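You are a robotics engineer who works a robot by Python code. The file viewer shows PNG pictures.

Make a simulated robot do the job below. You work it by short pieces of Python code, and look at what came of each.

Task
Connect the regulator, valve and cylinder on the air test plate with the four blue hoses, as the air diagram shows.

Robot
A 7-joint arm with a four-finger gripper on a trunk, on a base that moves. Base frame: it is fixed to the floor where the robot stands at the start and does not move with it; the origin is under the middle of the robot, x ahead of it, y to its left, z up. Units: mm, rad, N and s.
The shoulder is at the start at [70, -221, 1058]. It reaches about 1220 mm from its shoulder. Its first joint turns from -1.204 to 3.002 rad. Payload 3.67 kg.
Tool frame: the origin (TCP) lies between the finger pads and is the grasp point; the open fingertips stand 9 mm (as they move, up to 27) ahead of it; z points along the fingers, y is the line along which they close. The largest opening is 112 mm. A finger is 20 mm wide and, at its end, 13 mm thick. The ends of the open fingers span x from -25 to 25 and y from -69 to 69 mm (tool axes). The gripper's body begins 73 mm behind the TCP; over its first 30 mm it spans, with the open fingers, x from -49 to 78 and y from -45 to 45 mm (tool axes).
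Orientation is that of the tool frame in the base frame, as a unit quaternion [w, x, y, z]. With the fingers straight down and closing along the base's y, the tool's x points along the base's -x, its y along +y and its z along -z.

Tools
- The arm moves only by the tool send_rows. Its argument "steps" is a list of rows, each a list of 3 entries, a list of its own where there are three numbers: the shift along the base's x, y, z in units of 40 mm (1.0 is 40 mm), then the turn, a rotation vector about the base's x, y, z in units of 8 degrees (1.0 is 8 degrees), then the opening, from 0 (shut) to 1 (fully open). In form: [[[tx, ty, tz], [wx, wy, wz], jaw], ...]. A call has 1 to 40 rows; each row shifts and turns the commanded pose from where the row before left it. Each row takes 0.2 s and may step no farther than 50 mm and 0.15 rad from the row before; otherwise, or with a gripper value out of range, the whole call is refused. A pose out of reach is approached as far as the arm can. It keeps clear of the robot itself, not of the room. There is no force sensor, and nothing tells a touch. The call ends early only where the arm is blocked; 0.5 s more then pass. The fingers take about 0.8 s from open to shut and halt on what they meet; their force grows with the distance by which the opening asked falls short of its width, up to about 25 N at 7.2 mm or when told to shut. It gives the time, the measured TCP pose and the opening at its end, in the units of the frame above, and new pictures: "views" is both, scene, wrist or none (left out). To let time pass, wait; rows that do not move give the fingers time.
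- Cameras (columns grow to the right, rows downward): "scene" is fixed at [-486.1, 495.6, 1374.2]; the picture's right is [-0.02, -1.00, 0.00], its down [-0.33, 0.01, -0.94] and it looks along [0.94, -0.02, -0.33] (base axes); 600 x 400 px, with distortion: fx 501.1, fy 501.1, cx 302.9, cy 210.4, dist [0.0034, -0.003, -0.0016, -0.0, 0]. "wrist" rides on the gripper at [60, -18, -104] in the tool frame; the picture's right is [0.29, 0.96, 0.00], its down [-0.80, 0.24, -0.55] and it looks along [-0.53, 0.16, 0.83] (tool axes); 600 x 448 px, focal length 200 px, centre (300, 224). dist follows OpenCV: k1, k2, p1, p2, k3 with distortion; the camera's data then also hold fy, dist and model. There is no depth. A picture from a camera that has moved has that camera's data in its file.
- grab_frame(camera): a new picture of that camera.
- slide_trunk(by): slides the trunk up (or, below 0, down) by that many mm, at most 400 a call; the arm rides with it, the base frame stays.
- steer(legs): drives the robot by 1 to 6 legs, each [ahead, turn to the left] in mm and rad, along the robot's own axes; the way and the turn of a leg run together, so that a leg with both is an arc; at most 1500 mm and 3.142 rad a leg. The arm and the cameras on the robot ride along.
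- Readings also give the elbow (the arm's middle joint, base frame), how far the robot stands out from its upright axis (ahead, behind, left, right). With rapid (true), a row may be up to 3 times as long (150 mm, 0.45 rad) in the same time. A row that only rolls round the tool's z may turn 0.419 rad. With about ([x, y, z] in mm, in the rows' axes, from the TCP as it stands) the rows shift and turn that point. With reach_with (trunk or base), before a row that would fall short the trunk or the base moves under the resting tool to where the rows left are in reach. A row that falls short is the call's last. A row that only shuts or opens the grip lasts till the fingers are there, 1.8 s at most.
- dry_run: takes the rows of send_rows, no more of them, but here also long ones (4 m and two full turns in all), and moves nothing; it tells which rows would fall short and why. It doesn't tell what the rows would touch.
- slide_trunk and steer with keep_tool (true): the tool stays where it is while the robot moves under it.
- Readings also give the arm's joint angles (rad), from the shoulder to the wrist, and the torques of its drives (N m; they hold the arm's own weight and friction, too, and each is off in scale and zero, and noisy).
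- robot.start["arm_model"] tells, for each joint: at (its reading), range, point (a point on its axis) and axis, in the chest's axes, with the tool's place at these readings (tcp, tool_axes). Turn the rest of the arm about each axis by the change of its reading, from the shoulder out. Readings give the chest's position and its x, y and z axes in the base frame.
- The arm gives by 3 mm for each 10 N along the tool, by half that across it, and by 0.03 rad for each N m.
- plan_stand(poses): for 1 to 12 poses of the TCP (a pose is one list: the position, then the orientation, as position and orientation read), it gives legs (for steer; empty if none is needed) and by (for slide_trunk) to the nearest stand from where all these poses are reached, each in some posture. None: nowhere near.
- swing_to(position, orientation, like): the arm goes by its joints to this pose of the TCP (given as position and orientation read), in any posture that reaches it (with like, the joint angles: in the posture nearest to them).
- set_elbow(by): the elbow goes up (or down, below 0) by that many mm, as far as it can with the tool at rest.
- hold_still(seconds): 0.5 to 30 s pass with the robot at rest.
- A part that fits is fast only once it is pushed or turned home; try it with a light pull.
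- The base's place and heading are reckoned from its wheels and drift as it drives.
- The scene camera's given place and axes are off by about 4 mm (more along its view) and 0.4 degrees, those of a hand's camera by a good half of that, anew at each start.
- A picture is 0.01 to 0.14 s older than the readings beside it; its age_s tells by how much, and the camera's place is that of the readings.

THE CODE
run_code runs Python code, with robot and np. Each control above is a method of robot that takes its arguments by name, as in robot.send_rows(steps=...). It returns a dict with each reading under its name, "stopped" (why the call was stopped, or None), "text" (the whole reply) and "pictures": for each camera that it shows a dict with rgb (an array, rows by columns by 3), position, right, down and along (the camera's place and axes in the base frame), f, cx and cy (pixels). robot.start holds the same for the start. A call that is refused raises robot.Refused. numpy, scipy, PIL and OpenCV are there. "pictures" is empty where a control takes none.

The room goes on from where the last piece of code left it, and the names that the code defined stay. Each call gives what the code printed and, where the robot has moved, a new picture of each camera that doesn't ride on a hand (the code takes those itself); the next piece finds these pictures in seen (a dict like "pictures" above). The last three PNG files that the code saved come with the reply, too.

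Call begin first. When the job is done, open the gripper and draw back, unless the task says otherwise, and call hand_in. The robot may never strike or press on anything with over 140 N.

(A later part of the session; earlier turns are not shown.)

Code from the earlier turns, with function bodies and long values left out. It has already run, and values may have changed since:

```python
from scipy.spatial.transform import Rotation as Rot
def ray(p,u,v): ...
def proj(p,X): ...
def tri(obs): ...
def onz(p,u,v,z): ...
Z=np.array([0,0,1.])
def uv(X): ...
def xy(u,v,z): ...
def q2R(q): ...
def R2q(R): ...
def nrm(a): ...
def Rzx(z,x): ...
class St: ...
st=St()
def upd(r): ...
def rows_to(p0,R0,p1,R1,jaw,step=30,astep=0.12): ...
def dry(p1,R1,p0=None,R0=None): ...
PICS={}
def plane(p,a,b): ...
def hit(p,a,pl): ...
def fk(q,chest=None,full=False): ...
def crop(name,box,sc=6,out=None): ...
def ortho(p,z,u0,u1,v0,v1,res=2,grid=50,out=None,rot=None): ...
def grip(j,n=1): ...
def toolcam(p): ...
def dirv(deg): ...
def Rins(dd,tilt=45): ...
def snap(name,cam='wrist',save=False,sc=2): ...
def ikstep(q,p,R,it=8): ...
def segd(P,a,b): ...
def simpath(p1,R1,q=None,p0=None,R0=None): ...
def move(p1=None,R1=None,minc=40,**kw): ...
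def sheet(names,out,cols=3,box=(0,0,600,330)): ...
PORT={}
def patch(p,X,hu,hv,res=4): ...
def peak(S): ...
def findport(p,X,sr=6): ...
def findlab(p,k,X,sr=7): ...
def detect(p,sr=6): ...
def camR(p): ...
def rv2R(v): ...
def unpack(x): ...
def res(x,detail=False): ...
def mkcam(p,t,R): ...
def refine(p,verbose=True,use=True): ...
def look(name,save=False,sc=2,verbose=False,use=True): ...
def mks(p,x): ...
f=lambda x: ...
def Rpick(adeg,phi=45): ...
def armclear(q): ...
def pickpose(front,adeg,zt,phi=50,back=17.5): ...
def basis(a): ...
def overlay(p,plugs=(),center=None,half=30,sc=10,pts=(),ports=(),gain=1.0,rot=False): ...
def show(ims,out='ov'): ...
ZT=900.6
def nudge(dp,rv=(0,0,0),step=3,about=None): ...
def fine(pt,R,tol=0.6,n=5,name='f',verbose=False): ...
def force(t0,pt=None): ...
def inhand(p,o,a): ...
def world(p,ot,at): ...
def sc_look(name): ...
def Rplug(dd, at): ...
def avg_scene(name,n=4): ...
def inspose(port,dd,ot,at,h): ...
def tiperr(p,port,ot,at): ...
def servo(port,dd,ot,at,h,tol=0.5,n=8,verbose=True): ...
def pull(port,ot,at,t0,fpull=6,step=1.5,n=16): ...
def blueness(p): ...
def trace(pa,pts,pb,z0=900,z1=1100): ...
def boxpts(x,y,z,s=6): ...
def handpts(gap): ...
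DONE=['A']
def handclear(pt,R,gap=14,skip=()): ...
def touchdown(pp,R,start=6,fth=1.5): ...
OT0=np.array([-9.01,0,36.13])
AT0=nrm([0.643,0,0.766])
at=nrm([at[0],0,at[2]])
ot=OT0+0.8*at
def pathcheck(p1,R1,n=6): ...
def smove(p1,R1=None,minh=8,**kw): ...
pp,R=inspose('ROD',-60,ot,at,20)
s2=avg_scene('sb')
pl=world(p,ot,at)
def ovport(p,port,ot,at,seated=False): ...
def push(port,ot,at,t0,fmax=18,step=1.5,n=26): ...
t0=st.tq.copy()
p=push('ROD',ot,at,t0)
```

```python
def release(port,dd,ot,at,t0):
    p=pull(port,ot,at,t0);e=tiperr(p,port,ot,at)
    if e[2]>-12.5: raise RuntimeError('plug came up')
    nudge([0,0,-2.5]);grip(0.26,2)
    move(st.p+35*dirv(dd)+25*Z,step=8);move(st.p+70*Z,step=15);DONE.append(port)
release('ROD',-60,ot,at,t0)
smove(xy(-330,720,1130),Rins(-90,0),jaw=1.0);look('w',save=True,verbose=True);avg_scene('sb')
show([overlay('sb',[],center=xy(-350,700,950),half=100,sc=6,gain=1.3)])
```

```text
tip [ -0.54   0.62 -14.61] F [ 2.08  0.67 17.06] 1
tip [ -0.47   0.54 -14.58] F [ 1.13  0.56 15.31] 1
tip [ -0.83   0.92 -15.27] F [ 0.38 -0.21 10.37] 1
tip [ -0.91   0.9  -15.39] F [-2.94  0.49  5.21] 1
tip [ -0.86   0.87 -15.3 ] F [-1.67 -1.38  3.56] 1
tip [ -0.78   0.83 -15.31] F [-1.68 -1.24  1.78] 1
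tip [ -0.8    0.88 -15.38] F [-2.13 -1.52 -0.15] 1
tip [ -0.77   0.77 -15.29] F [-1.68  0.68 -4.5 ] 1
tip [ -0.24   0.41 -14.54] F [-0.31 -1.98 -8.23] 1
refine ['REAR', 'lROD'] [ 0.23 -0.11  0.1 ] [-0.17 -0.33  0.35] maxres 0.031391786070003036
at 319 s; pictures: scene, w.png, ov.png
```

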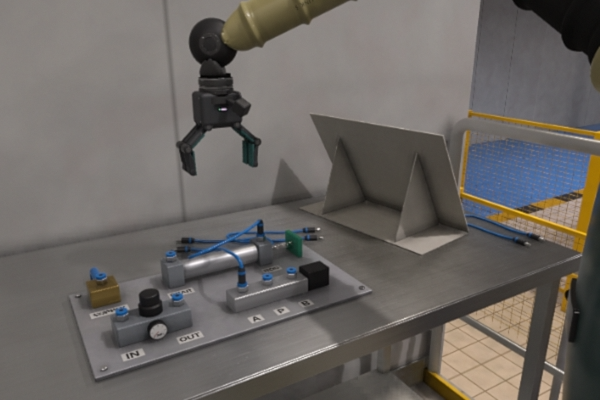

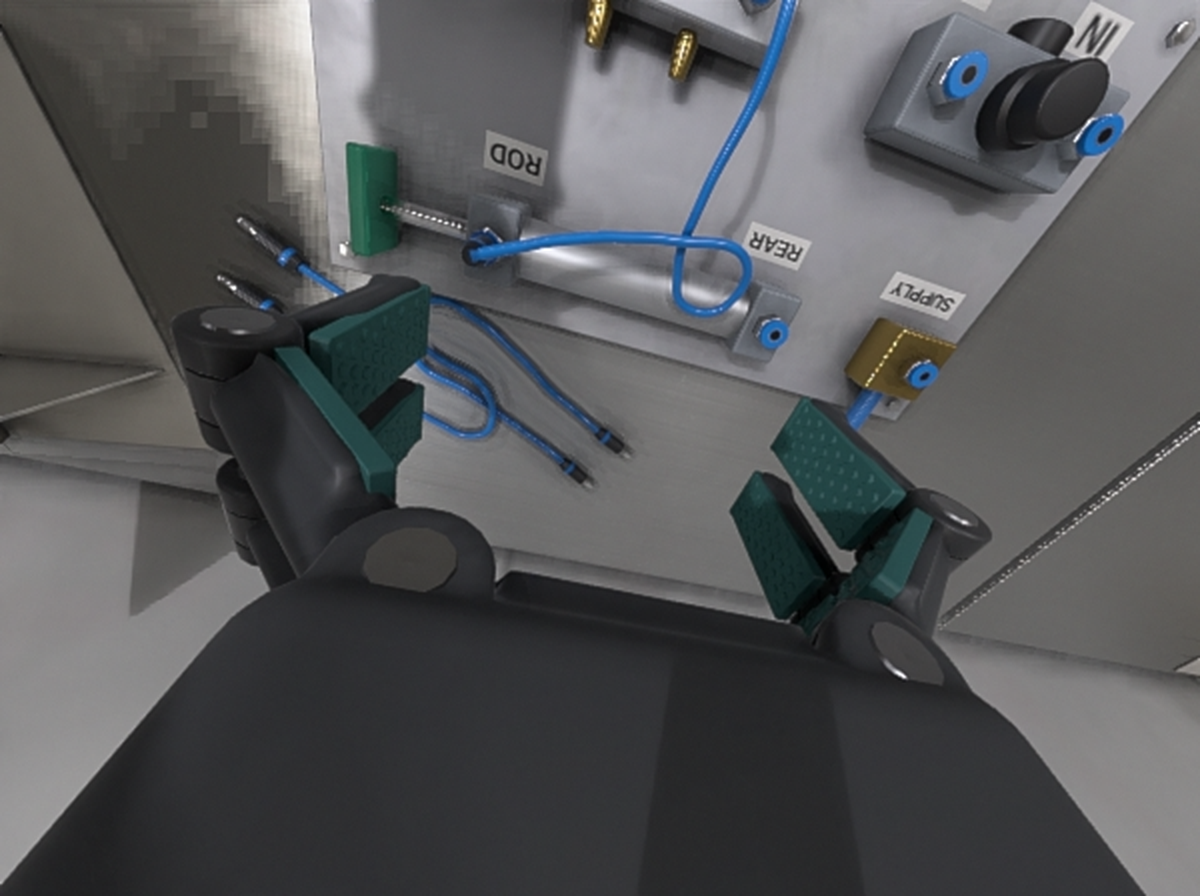

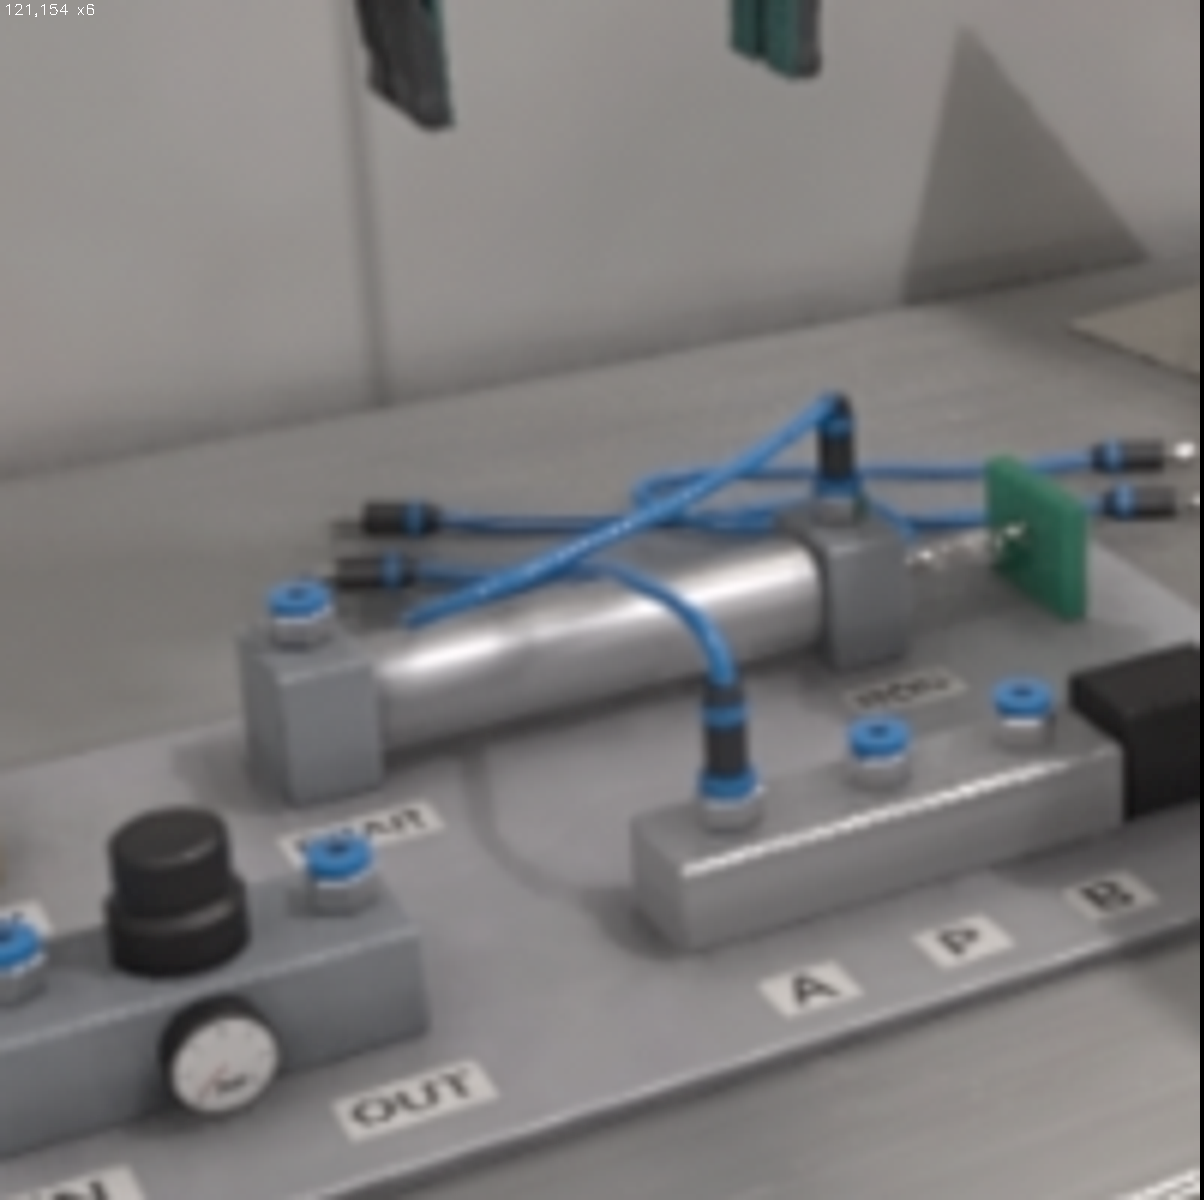

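```python
smove(xy(-370,830,1080),Rins(-150,0),jaw=0.6)
smove(xy(-385,865,1000),Rins(-205,0));p=look('w',save=True,verbose=True);print(st.q,uv(st.r['elbow']))
ortho('w',907.1,-440,-320,820,940,res=8,grid=10,out='or1');
```

```text
refine ['REAR'] [ 0.04 -0.11  0.02] [-0.02  0.01  0.11] maxres 0.003744766214822448
[ 1.97  0.46  0.43  1.05  2.48  1.05 -0.43] [-124.32  517.51 1431.3 ]
at 323 s; pictures: scene, w.png, or1.png
```

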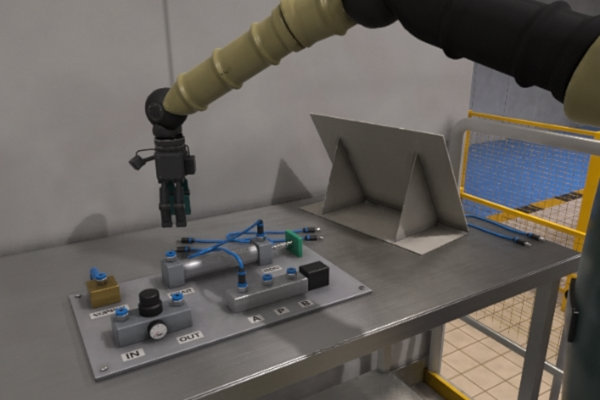

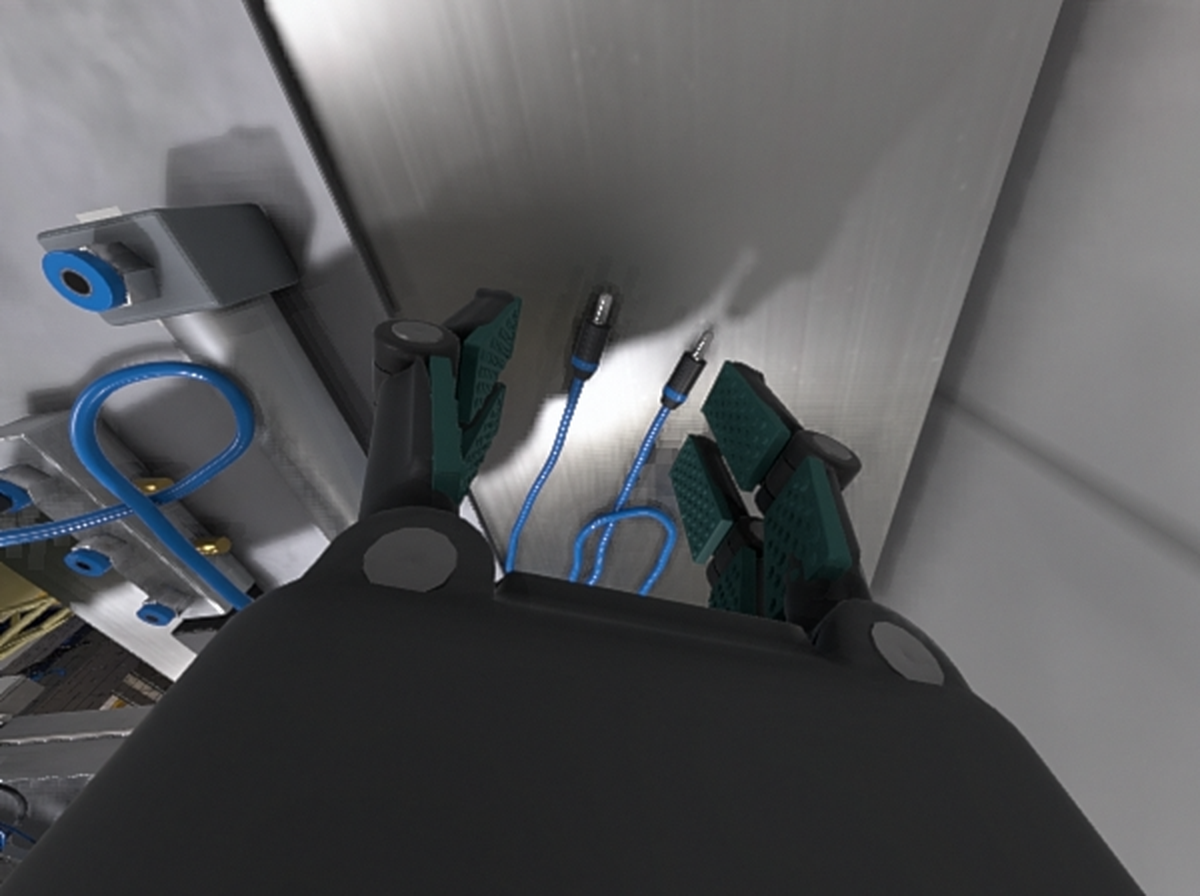

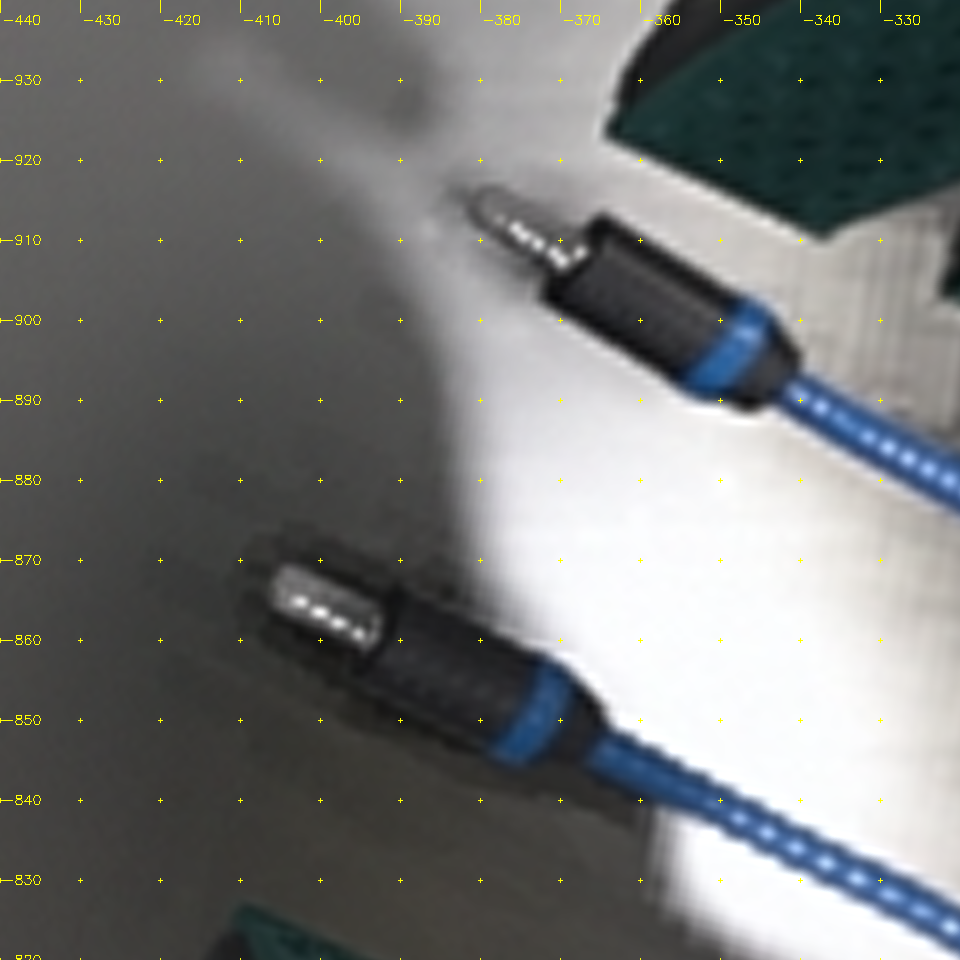

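```python
def approach(o,ad,h0=90,jaw=0.25,minc=40):
    pp,R=pickpose(o,ad,ZT);print(handclear(pp,R,28),simpath(pp+h0*Z,R))
    smove(pp+h0*Z,R,step=15,astep=0.1,jaw=jaw,minc=minc)
    move(pp+40*Z,R,step=12,minc=minc)
    p=fine(pp+20*Z,R,tol=1,n=3);print(st.q,uv(st.r['elbow']),p['nf'])
    sc_look('sb')
    show([overlay('f',[(o,dirv(ad))],half=40,sc=8,gain=1.4),overlay('sb',[],center=o+60*Z,half=80,sc=4,gain=1.4)])
o=xy(-393,860.8,907.1);ad=-207
smove(st.p+50*Z)
approach(o,ad)
```

```text
{'table': 0.0, 'RODplug': 31.0, 'plate': 41.8, 'cyl': 45.5, 'ROD': 46.8} (array([ 2.02,  0.93,  0.65,  1.53,  2.39,  0.21, -0.56]), np.float64(125.32250403949217), np.float64(99.12838297233338), np.float64(0.00027108321680214696))
[ 1.87  0.93  0.73  1.49  2.38  0.16 -0.6 ] [  99.99  517.08 1350.6 ] 0
at 330 s; pictures: scene, ov.png
```

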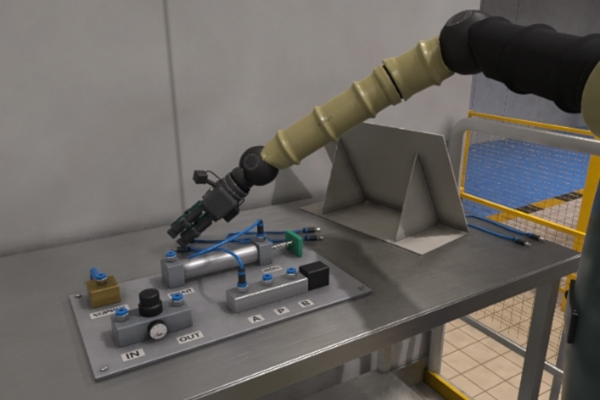

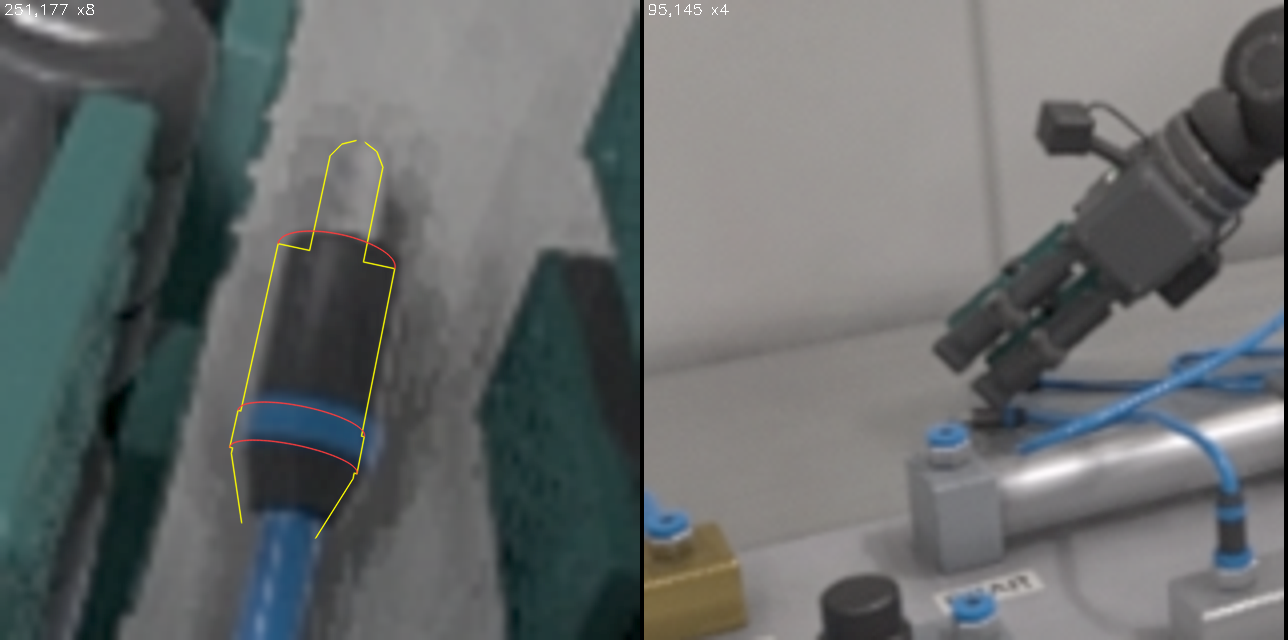

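```python
def adj(o,ad,fwd=0,right=0,ccw=0): return o+fwd*dirv(ad)+right*dirv(ad-90),ad+ccw
def grab(o,ad):
    pp,R=pickpose(o,ad,ZT);p,t0=touchdown(pp,R)
    print('in hand',inhand(p,o,dirv(ad)))
    grip(0.17);grip(0.0,2);print('gap',st.gap);p1=look('post')
    move(st.p+25*Z,step=8);p2=look('post2');print('gap',st.gap)
    show([overlay('pre',[world(p,OT0,AT0)],half=37,sc=8,gain=1.4),overlay('post',[world(p1,OT0,AT0)],half=37,sc=8,gain=1.4),overlay('post2',[world(p2,OT0,AT0)],half=37,sc=8,gain=1.4)])
o,ad=adj(o,ad,0.2,0.4,1.5)
grab(o,ad)
```

```text
[-0.68  0.73  3.74] [-0.37  0.25 -0.16] 0
[-1.22 -0.69  2.27] [-0.22  0.48 -0.65] 0
[ 0.29 -0.84  2.31] [ 0.23 -0.49  0.3 ] 0
[ 0.38 -0.11  1.58] [-0.59  0.08 -0.33] 0
[-0.34  0.45  0.23] [ 1.1  -0.68  1.19] 0
[-0.42  0.34  0.03] [ 0.26 -0.1   0.7 ] 0
[-0.68  0.16 -0.15] [ 0.6  -0.22  3.55] 0
[-0.71  0.17 -0.18] [0.13 0.93 2.58]
in hand (array([-9.31,  0.32, 34.91]), array([0.64, 0.01, 0.77]))
gap 14.1
gap 14.1
at 340 s; pictures: scene, ov.png
```

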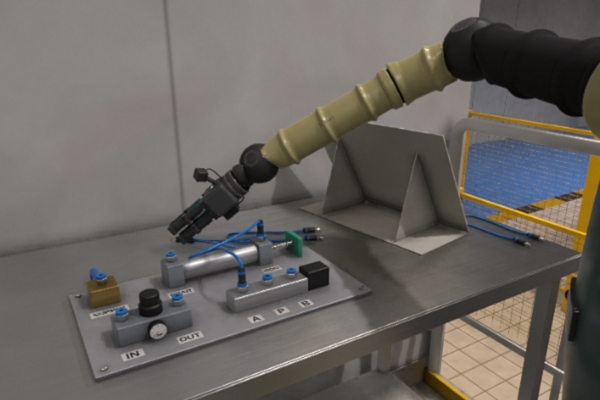

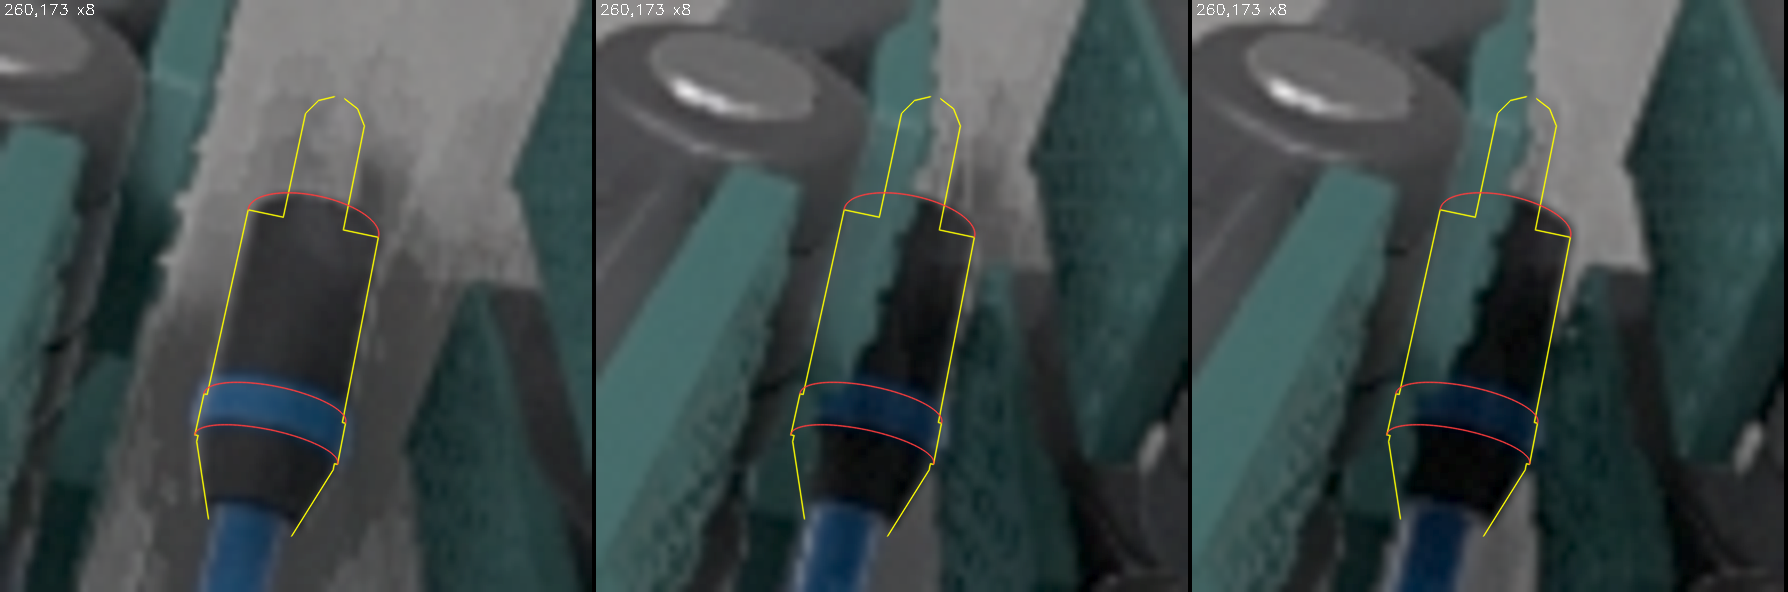

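```python
ot=OT0+[0,-0.35,0];at=nrm(AT0+[0,-0.015,0])
smove(xy(-340,850,1060),step=10);sc_look('sa')
smove(xy(-290,835,1180),step=10);sc_look('sb')
smove(xy(-270,830,1270),step=8);sc_look('sc');print(st.q,uv(st.r['elbow']))
show([overlay(n,[],center=xy(-220,830,1040),half=100,sc=3,gain=1.2) for n in('sa','sb','sc')])
```

```text
[ 2.5   1.1   0.56  1.61  2.29  0.61 -0.46] [ 224.66  424.12 1463.5 ]
at 349 s; pictures: scene, ov.png
```

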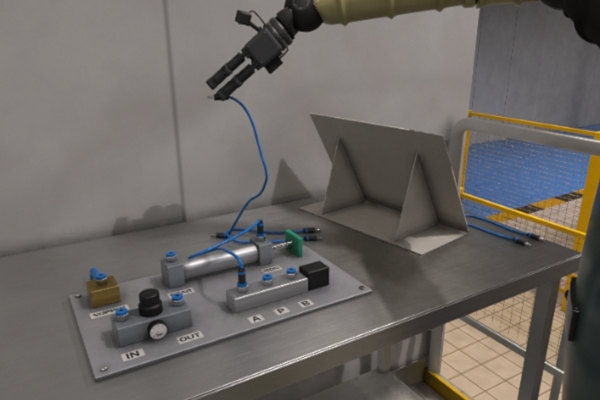

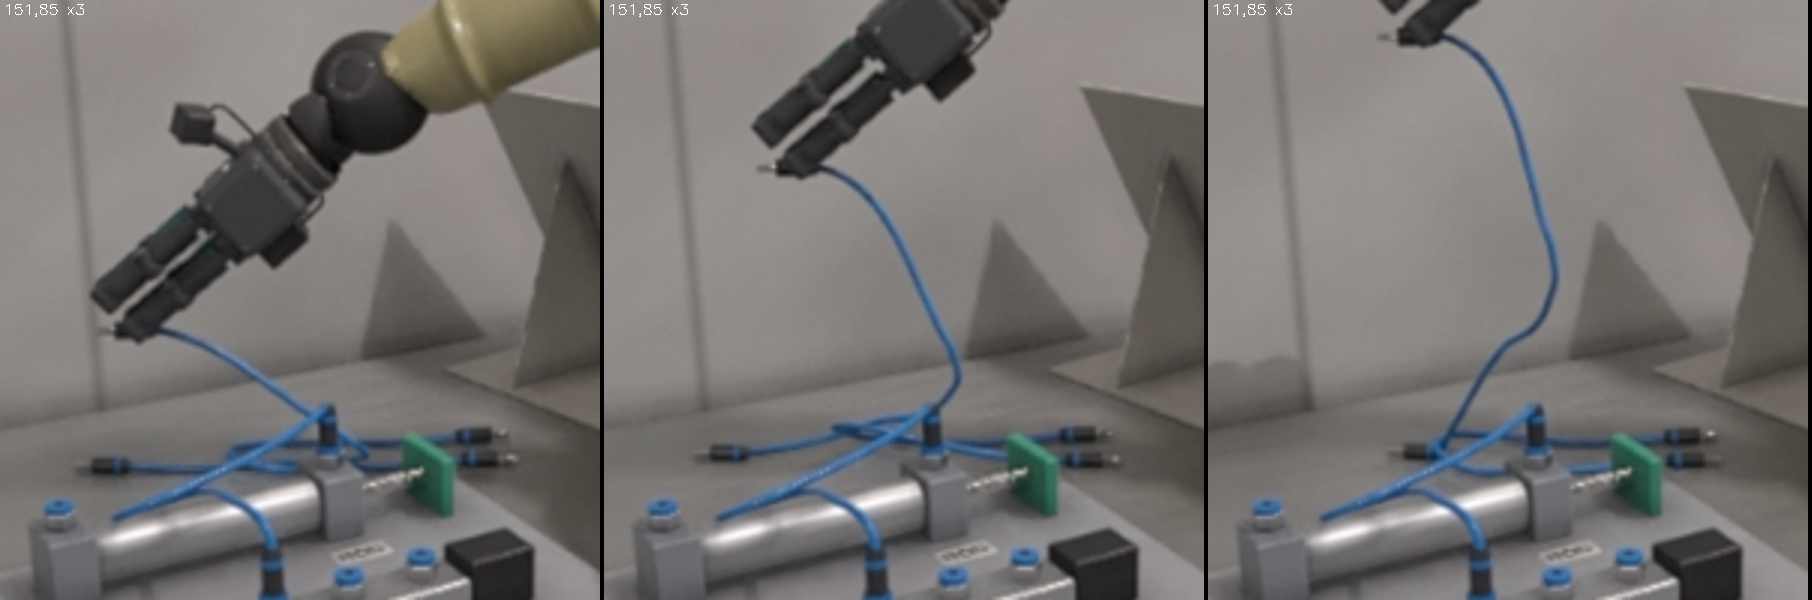

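```python
smove(xy(-255,830,1330),step=6);sc_look('sa')
smove(xy(-255,830,1400),step=6);sc_look('sb')
upd(robot.hold_still(seconds=1));sc_look('sc');print(st.q,uv(st.r['elbow']))
show([overlay(n,[],center=xy(-220,830,1000),half=75,sc=4,gain=1.2) for n in('sa','sb','sc')])
```

```text
[ 2.63  1.06  0.59  1.51  2.35  0.8  -0.45] [ 225.06  402.53 1502.4 ]
at 356 s; pictures: scene, ov.png
```

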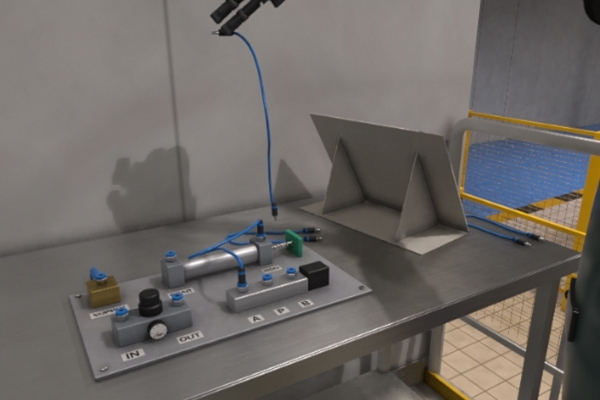

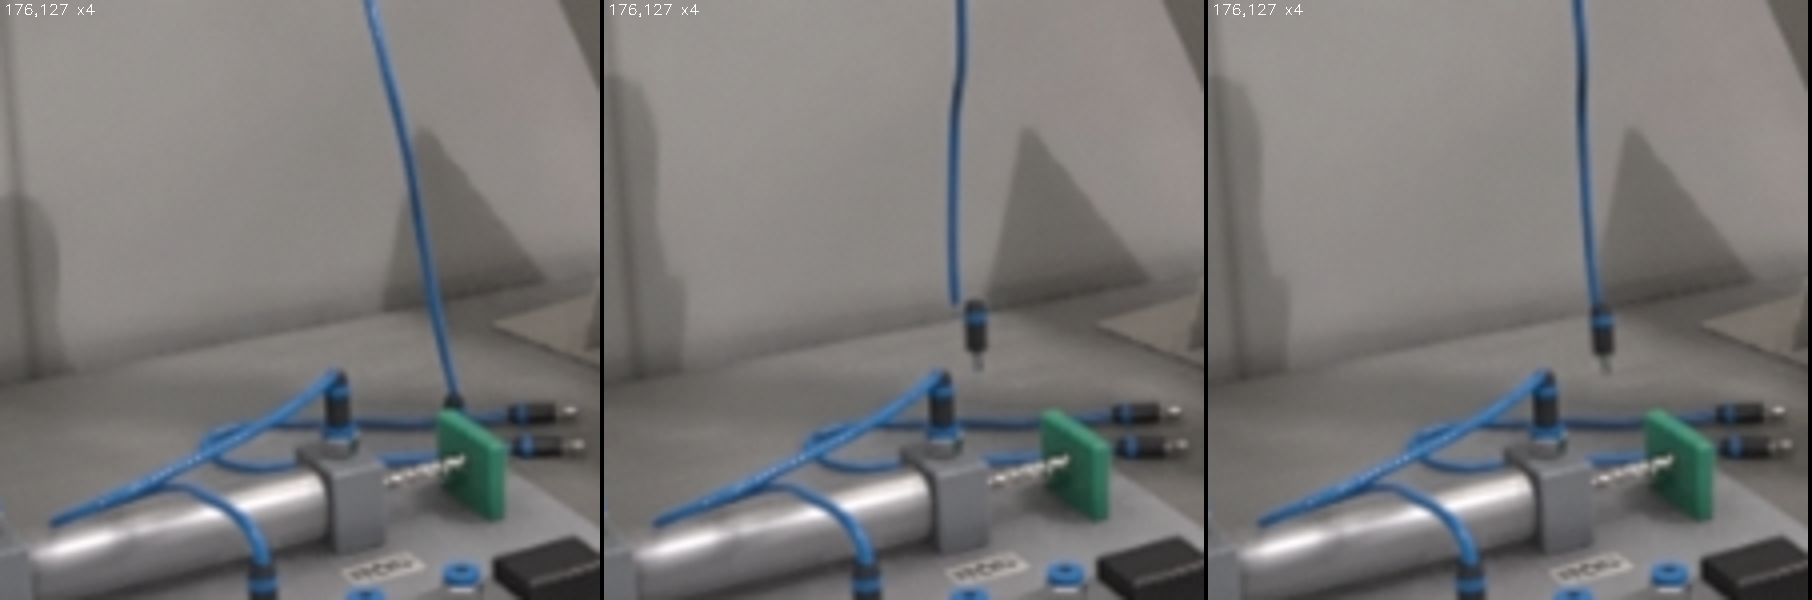

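```python
for dd in(-90,-100,-110,-120):print(dd,handclear(*inspose('IN',dd,ot,at,-14)),handclear(*inspose('IN',dd,ot,at,-14),gap=23))
smove(xy(-480,720,1420),Rins(-170,-10),step=15,astep=0.08)
smove(xy(-680,480,1400),Rplug(-110,at),step=15,astep=0.08)
smove(xy(-795,360,1300),Rplug(-105,at),step=12,astep=0.08)
upd(robot.hold_still(seconds=3));p=look('w',save=True);sc_look('sb');print(st.q,uv(st.r['elbow']))
```

```text
-90 {'IN': 4.9, 'knob': 7.0, 'reg': 9.8, 'gauge': 11.9, 'plate': 36.2} {'knob': 2.5, 'IN': 6.2, 'gauge': 7.5, 'reg': 9.8, 'plate': 36.1}
-100 {'IN': 4.9, 'knob': 6.4, 'reg': 8.8, 'gauge': 17.7, 'plate': 36.2} {'knob': 1.9, 'IN': 6.2, 'reg': 8.8, 'gauge': 13.3, 'plate': 36.1}
-110 {'IN': 4.9, 'knob': 6.2, 'reg': 7.6, 'gauge': 23.0, 'plate': 36.2} {'knob': 2.2, 'IN': 6.2, 'reg': 9.0, 'gauge': 19.0, 'plate': 36.1}
-120 {'IN': 4.9, 'knob': 7.2, 'reg': 8.6, 'gauge': 27.3, 'plate': 36.2} {'knob': 4.1, 'IN': 6.2, 'reg': 11.0, 'gauge': 24.0, 'plate': 36.1}
move err [-0.18  4.82  1.5 ] [ 0. -0.  0.]
move err [-0.18 -2.92 -3.7 ] [ 0. -0. -0.]
[ 2.43 -0.25  0.88  1.37  2.04  1.42 -1.07] [-379.23  223.6  1637.5 ]
at 378 s; pictures: scene, w.png
```

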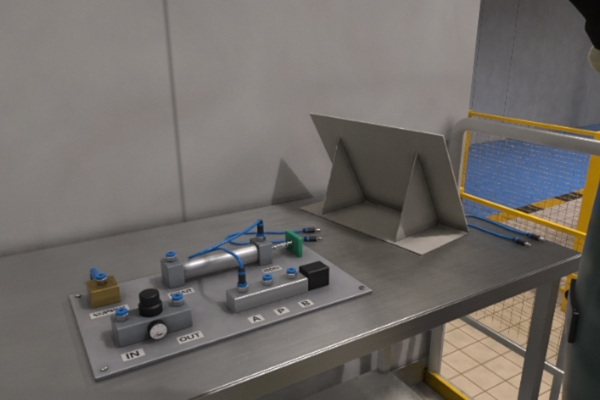

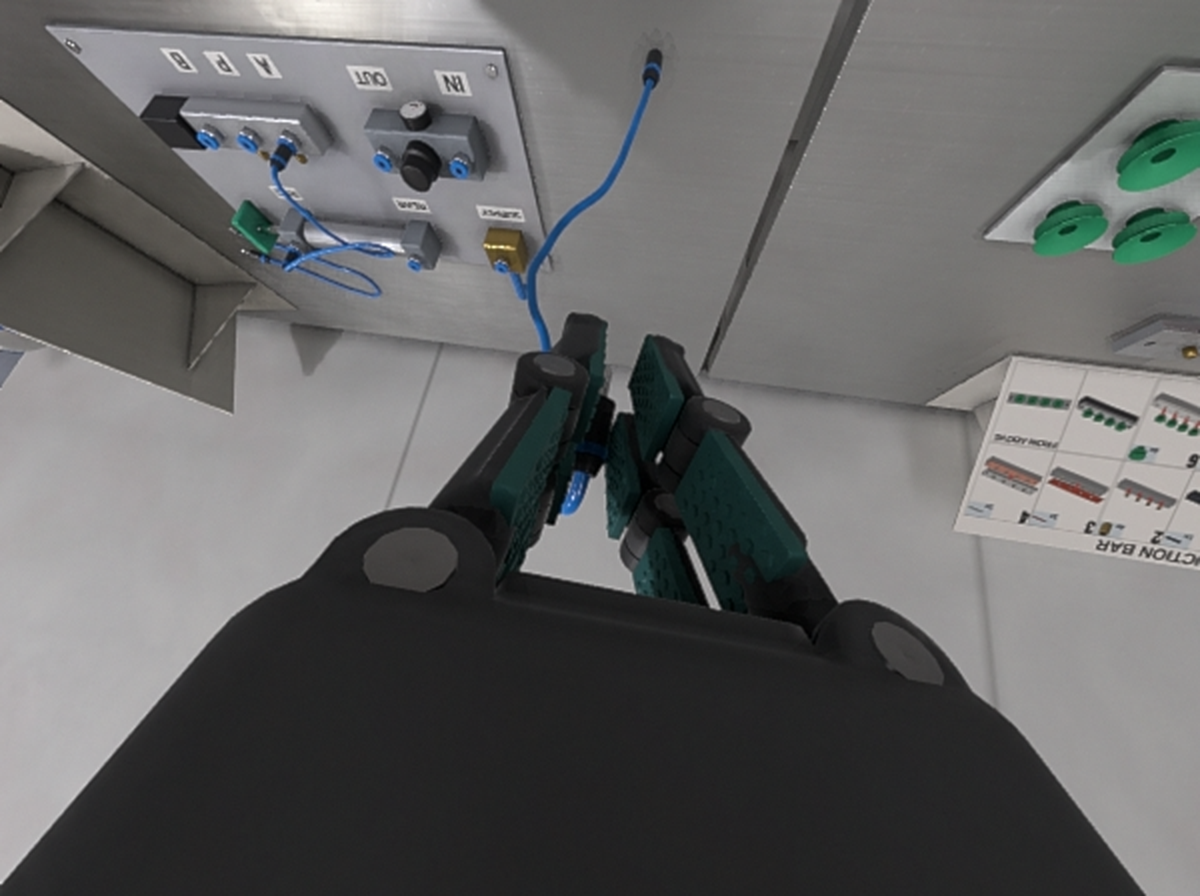

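```python
for port in('IN','SUPPLY'):
  for dd in(-45,-60,-75,-90,-105,-120,-135,-150,-165):
    pp,R=inspose(port,dd,ot,at,-14);q,c,w,E=simpath(pp,R)
    print(port,dd,list(handclear(pp,R,gap=23).items())[:3],q,round(E,3))
X=onz(PICS['w'],326,35,963);print(uv(X))
```

```text
IN -45 [('knob', -10.3), ('reg', 4.7), ('IN', 6.2)] [ 2.2   0.3   0.43  2.05  0.55  0.56 -0.93] 0.0
IN -60 [('knob', -3.3), ('gauge', 3.3), ('reg', 4.7)] [ 2.22  0.16  0.41  2.03  0.75  0.66 -0.76] 0.0
IN -75 [('knob', 1.0), ('gauge', 2.7), ('reg', 5.2)] [ 2.24  0.03  0.4   1.98  1.02  0.72 -0.66] 0.0
IN -90 [('knob', 2.5), ('IN', 6.2), ('gauge', 7.5)] [ 2.23 -0.06  0.41  1.91  1.32  0.79 -0.63] 0.0
IN -105 [('knob', 1.8), ('IN', 6.2), ('reg', 8.5)] [ 2.2  -0.1   0.43  1.8   1.58  0.9  -0.63] 0.0
IN -120 [('knob', 4.1), ('IN', 6.2), ('reg', 11.0)] [ 2.15 -0.12  0.45  1.68  1.79  1.03 -0.61] 0.0
IN -135 [('IN', 6.2), ('knob', 9.0), ('reg', 9.3)] [ 2.1  -0.13  0.45  1.55  1.97  1.17 -0.56] 0.0
IN -150 [('IN', 6.2), ('reg', 8.5), ('knob', 15.2)] [ 2.05 -0.13  0.45  1.41  2.13  1.3  -0.49] 0.0
IN -165 [('IN', 6.2), ('reg', 10.9), ('knob', 19.5)] [ 1.99 -0.13  0.44  1.28  2.27  1.42 -0.4 ] 0.0
SUPPLY -45 [('SUPPLY', 6.2), ('sup', 8.7), ('pipe', 34.1)] [ 2.13  0.37  0.41  1.75  0.76  0.34 -1.28] 0.0
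SUPPLY -60 [('sup', 5.3), ('SUPPLY', 6.2), ('knob', 25.4)] [ 2.14  0.27  0.38  1.75  0.9   0.49 -1.09] 0.0
SUPPLY -75 [('SUPPLY', 6.2), ('sup', 6.3), ('knob', 15.2)] [ 2.14  0.15  0.36  1.72  1.12  0.61 -0.98] 0.0
SUPPLY -90 [('SUPPLY', 6.2), ('sup', 9.4), ('knob', 18.2)] [ 2.12  0.07  0.37  1.64  1.37  0.73 -0.94] 0.0
SUPPLY -105 [('SUPPLY', 6.2), ('sup', 6.5), ('plate', 36.0)] [ 2.09  0.02  0.39  1.53  1.59  0.88 -0.91] 0.0
SUPPLY -120 [('sup', 6.0), ('SUPPLY', 6.2), ('plate', 36.0)] [ 2.03 -0.02  0.4   1.4   1.78  1.04 -0.87] 0.0
SUPPLY -135 [('SUPPLY', 6.2), ('sup', 8.8), ('pipe', 34.2)] [ 1.97 -0.05  0.41  1.24  1.94  1.2  -0.81] 0.0
SUPPLY -150 [('sup', 5.4), ('SUPPLY', 6.2), ('pipe', 30.0)] [ 1.9  -0.07  0.41  1.05  2.08  1.37 -0.75] 0.0
SUPPLY -165 [('sup', 6.0), ('SUPPLY', 6.2), ('pipe', 25.8)] [ 1.81 -0.09  0.4   0.85  2.2   1.54 -0.67] 0.0
[-771.7   455.33  963.  ]
at 378 s; pictures: none, as the robot has not moved
```

```python
Ri=Rplug(-60,at)
smove(xy(-695,405,1300),Ri,step=10,astep=0.06);upd(robot.hold_still(seconds=3))
p=look('w');s2=sc_look('sa')
smove(xy(-692,408,1275),Ri,step=5)
smove(xy(-650,455,1240),Ri,step=6);sc_look('sb')
smove(xy(-620,540,1150),Ri,step=8);sc_look('sc')
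p=look('w2',save=True)
show([overlay(n,[],center=xy(-600,520,1020),half=150,sc=2,gain=1.2) for n in('sa','sb','sc')])
```

```text
at 393 s; pictures: scene, w2.png, ov.png
```

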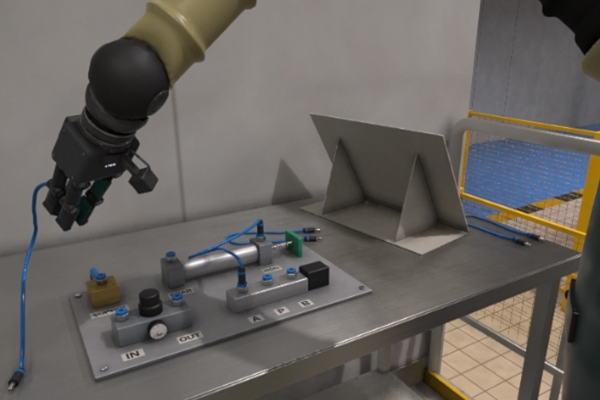

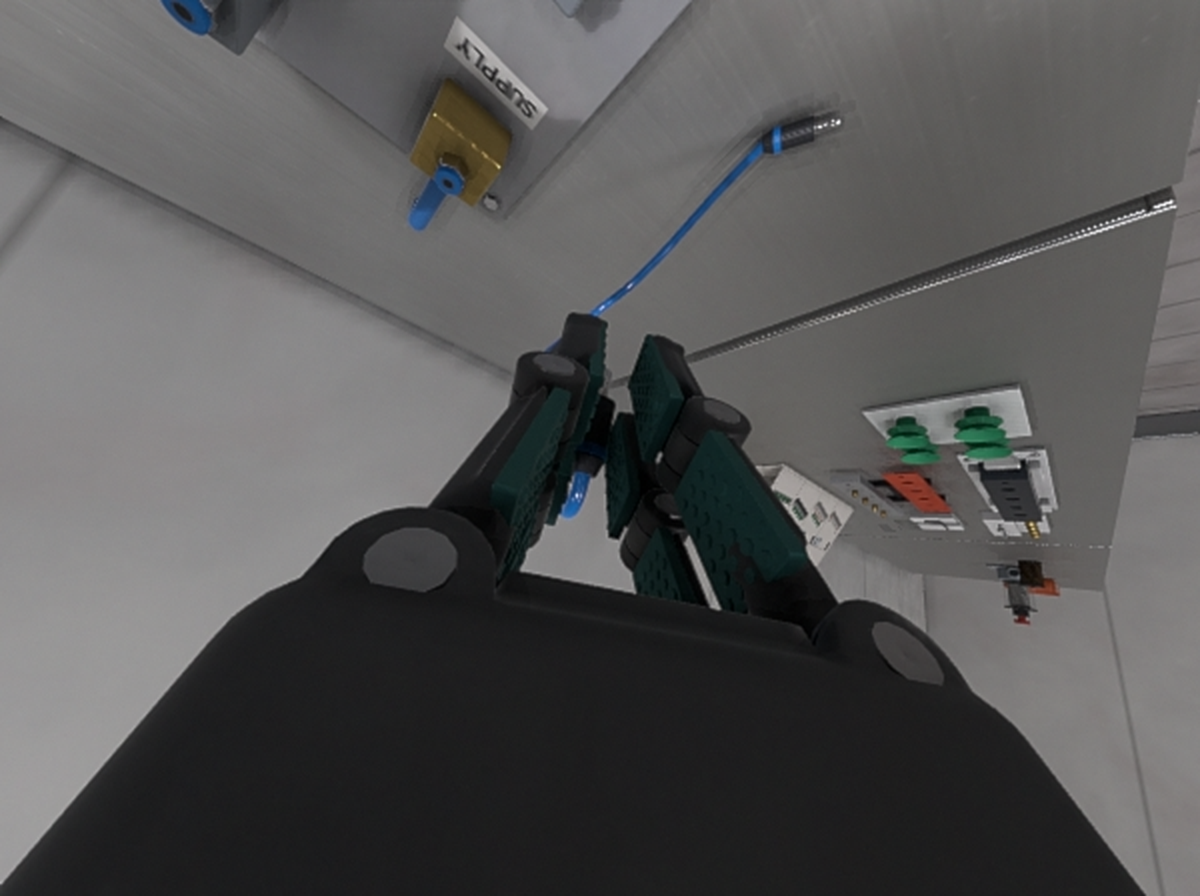

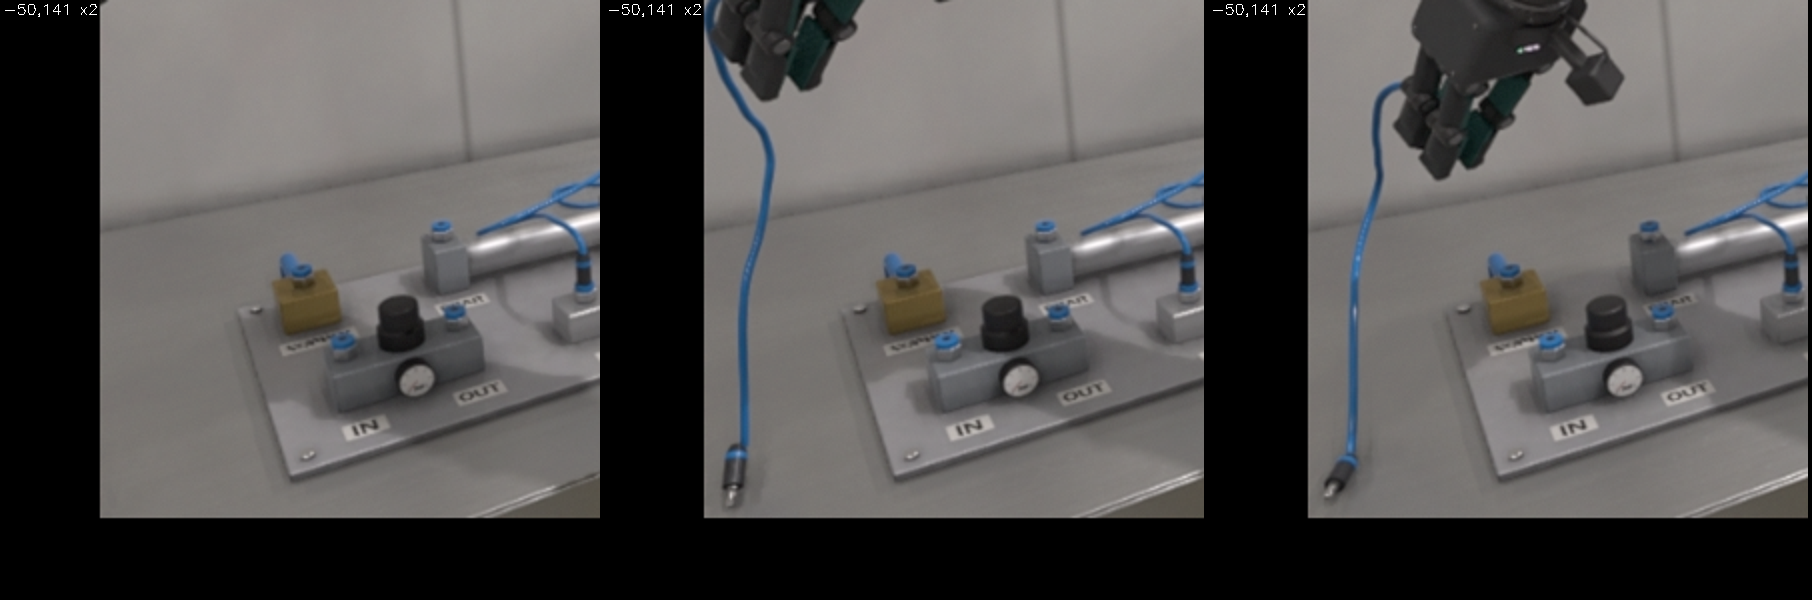

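```python
def toport(port,dd,ot,at,via=None):
    pp,R=inspose(port,dd,ot,at,20)
    smove(pp+35*Z,R,step=10,astep=0.08)
    p=servo(port,dd,ot,at,20,tol=1.0,n=3);s2=avg_scene('sb');pl=world(p,ot,at);X=PORT[port]
    show([overlay(s2,[pl],center=X+20*Z,half=30,sc=10,gain=1.4,ports=[X]),overlay(p,[pl],center=X+22*Z,half=40,sc=8,gain=1.8,ports=[X])])
    look('w',save=True);print(st.q,st.gap)
toport('SUPPLY',-60,ot,at)
```

```text
e [ -0.9   -0.58 -34.49] [ 0.57  3.69 -3.67] 1
  e [ 0.6   0.76 -0.49] [ 0.22  4.16 -3.49] 2
[ 2.13  0.39  0.54  1.77  1.01  0.61 -1.33] 14.1
at 400 s; pictures: scene, ov.png, w.png
```

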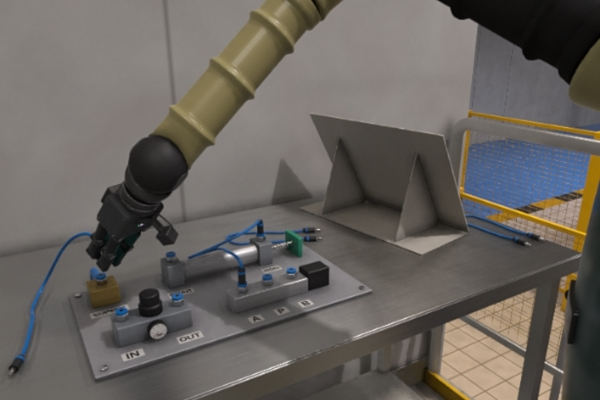

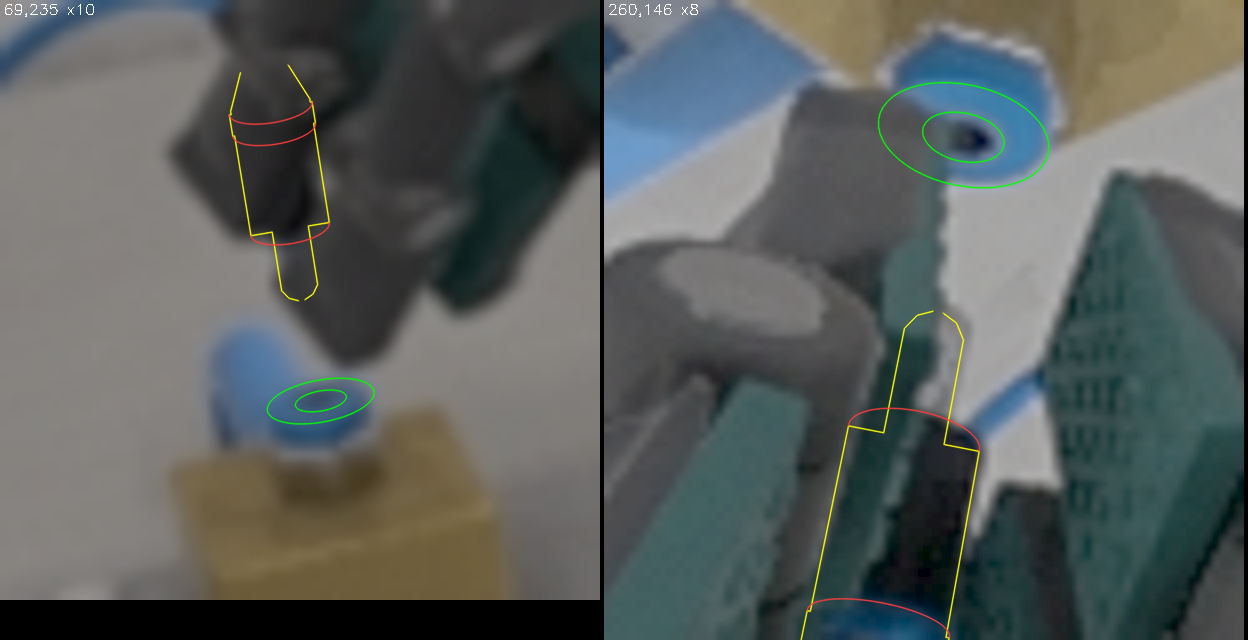

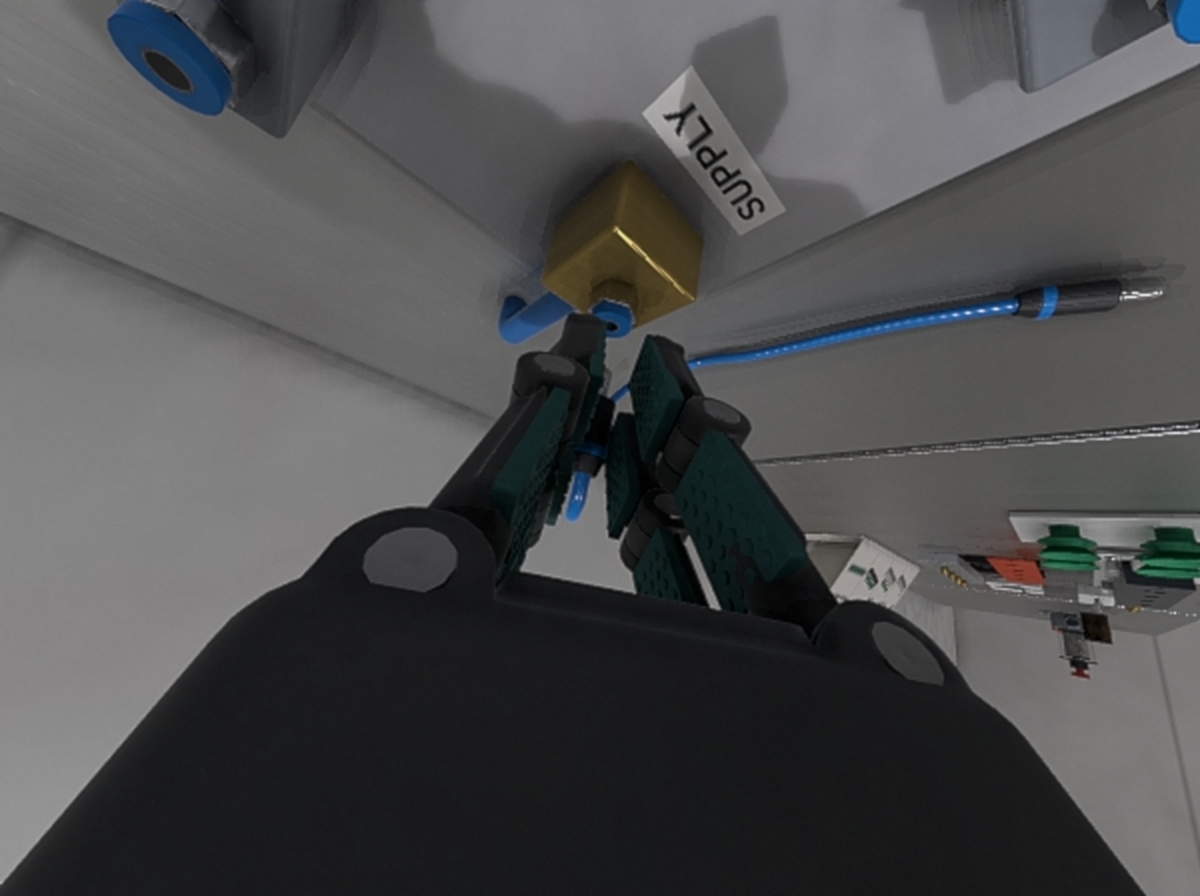

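```python
ot=OT0+[0,-0.1,0];at=AT0.copy()
p=servo('SUPPLY',-60,ot,at,2.5,tol=0.6,n=6);t0=st.tq.copy()
p=push('SUPPLY',ot,at,t0)
ovport(p,'SUPPLY',ot,at)
```

```text
e [  1.     0.99 -17.99] [-7.49 -8.7  -3.51] 2
  e [0.51 0.08 0.7 ] [ 1.94  0.15 -1.98] 2
tip [ 0.78 -0.28  0.62] F [ 0.06 -0.35  0.18] 2 14.1
tip [ 0.46 -0.64 -0.89] F [-0.43  1.02 -0.61] 2 14.1
tip [ 0.3  -0.33 -1.47] F [-0.83  0.82  1.9 ] 2 14.1
tip [ 0.4  -0.14 -3.92] F [-1.93  2.83  2.26] 2 14.1
tip [ 0.41 -0.11 -4.39] F [-4.2   2.3   1.93] 2 14.1
tip [ 0.43 -0.11 -5.06] F [-4.11  2.18  3.02] 2 14.1
tip [ 0.43 -0.12 -5.36] F [-4.02  1.84  3.9 ] 2 14.1
tip [ 0.36 -0.05 -8.12] F [-0.92  1.8   4.3 ] 2 14.1
tip [ 0.32 -0.07 -8.56] F [-0.54  2.85  5.18] 2 14.1
tip [ 0.31 -0.06 -8.63] F [0.25 2.18 6.82] 2 14.1
tip [ 0.31 -0.06 -9.29] F [ 1.92 -0.5   9.26] 2 14.1
tip [ 0.31 -0.05 -9.7 ] F [ 1.03 -0.1   9.47] 2 14.1
tip [  0.3    0.02 -10.22] F [ 1.44 -0.42 12.32] 2 14.1
tip [  0.22   0.07 -13.08] F [ 1.34 -0.01  9.76] 2 14.1
tip [  0.13   0.19 -14.25] F [0.32 0.93 9.99] 2 14.1
tip [  0.07   0.24 -14.25] F [-0.69  1.92 14.29] 2 14.1
tip [  0.04   0.32 -14.28] F [-4.48  2.68 15.15] 2 14.1
tip [ -0.06   0.31 -14.26] F [-0.41  2.09 18.82] 2 14.1
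at 409 s; pictures: scene, ov.png
```

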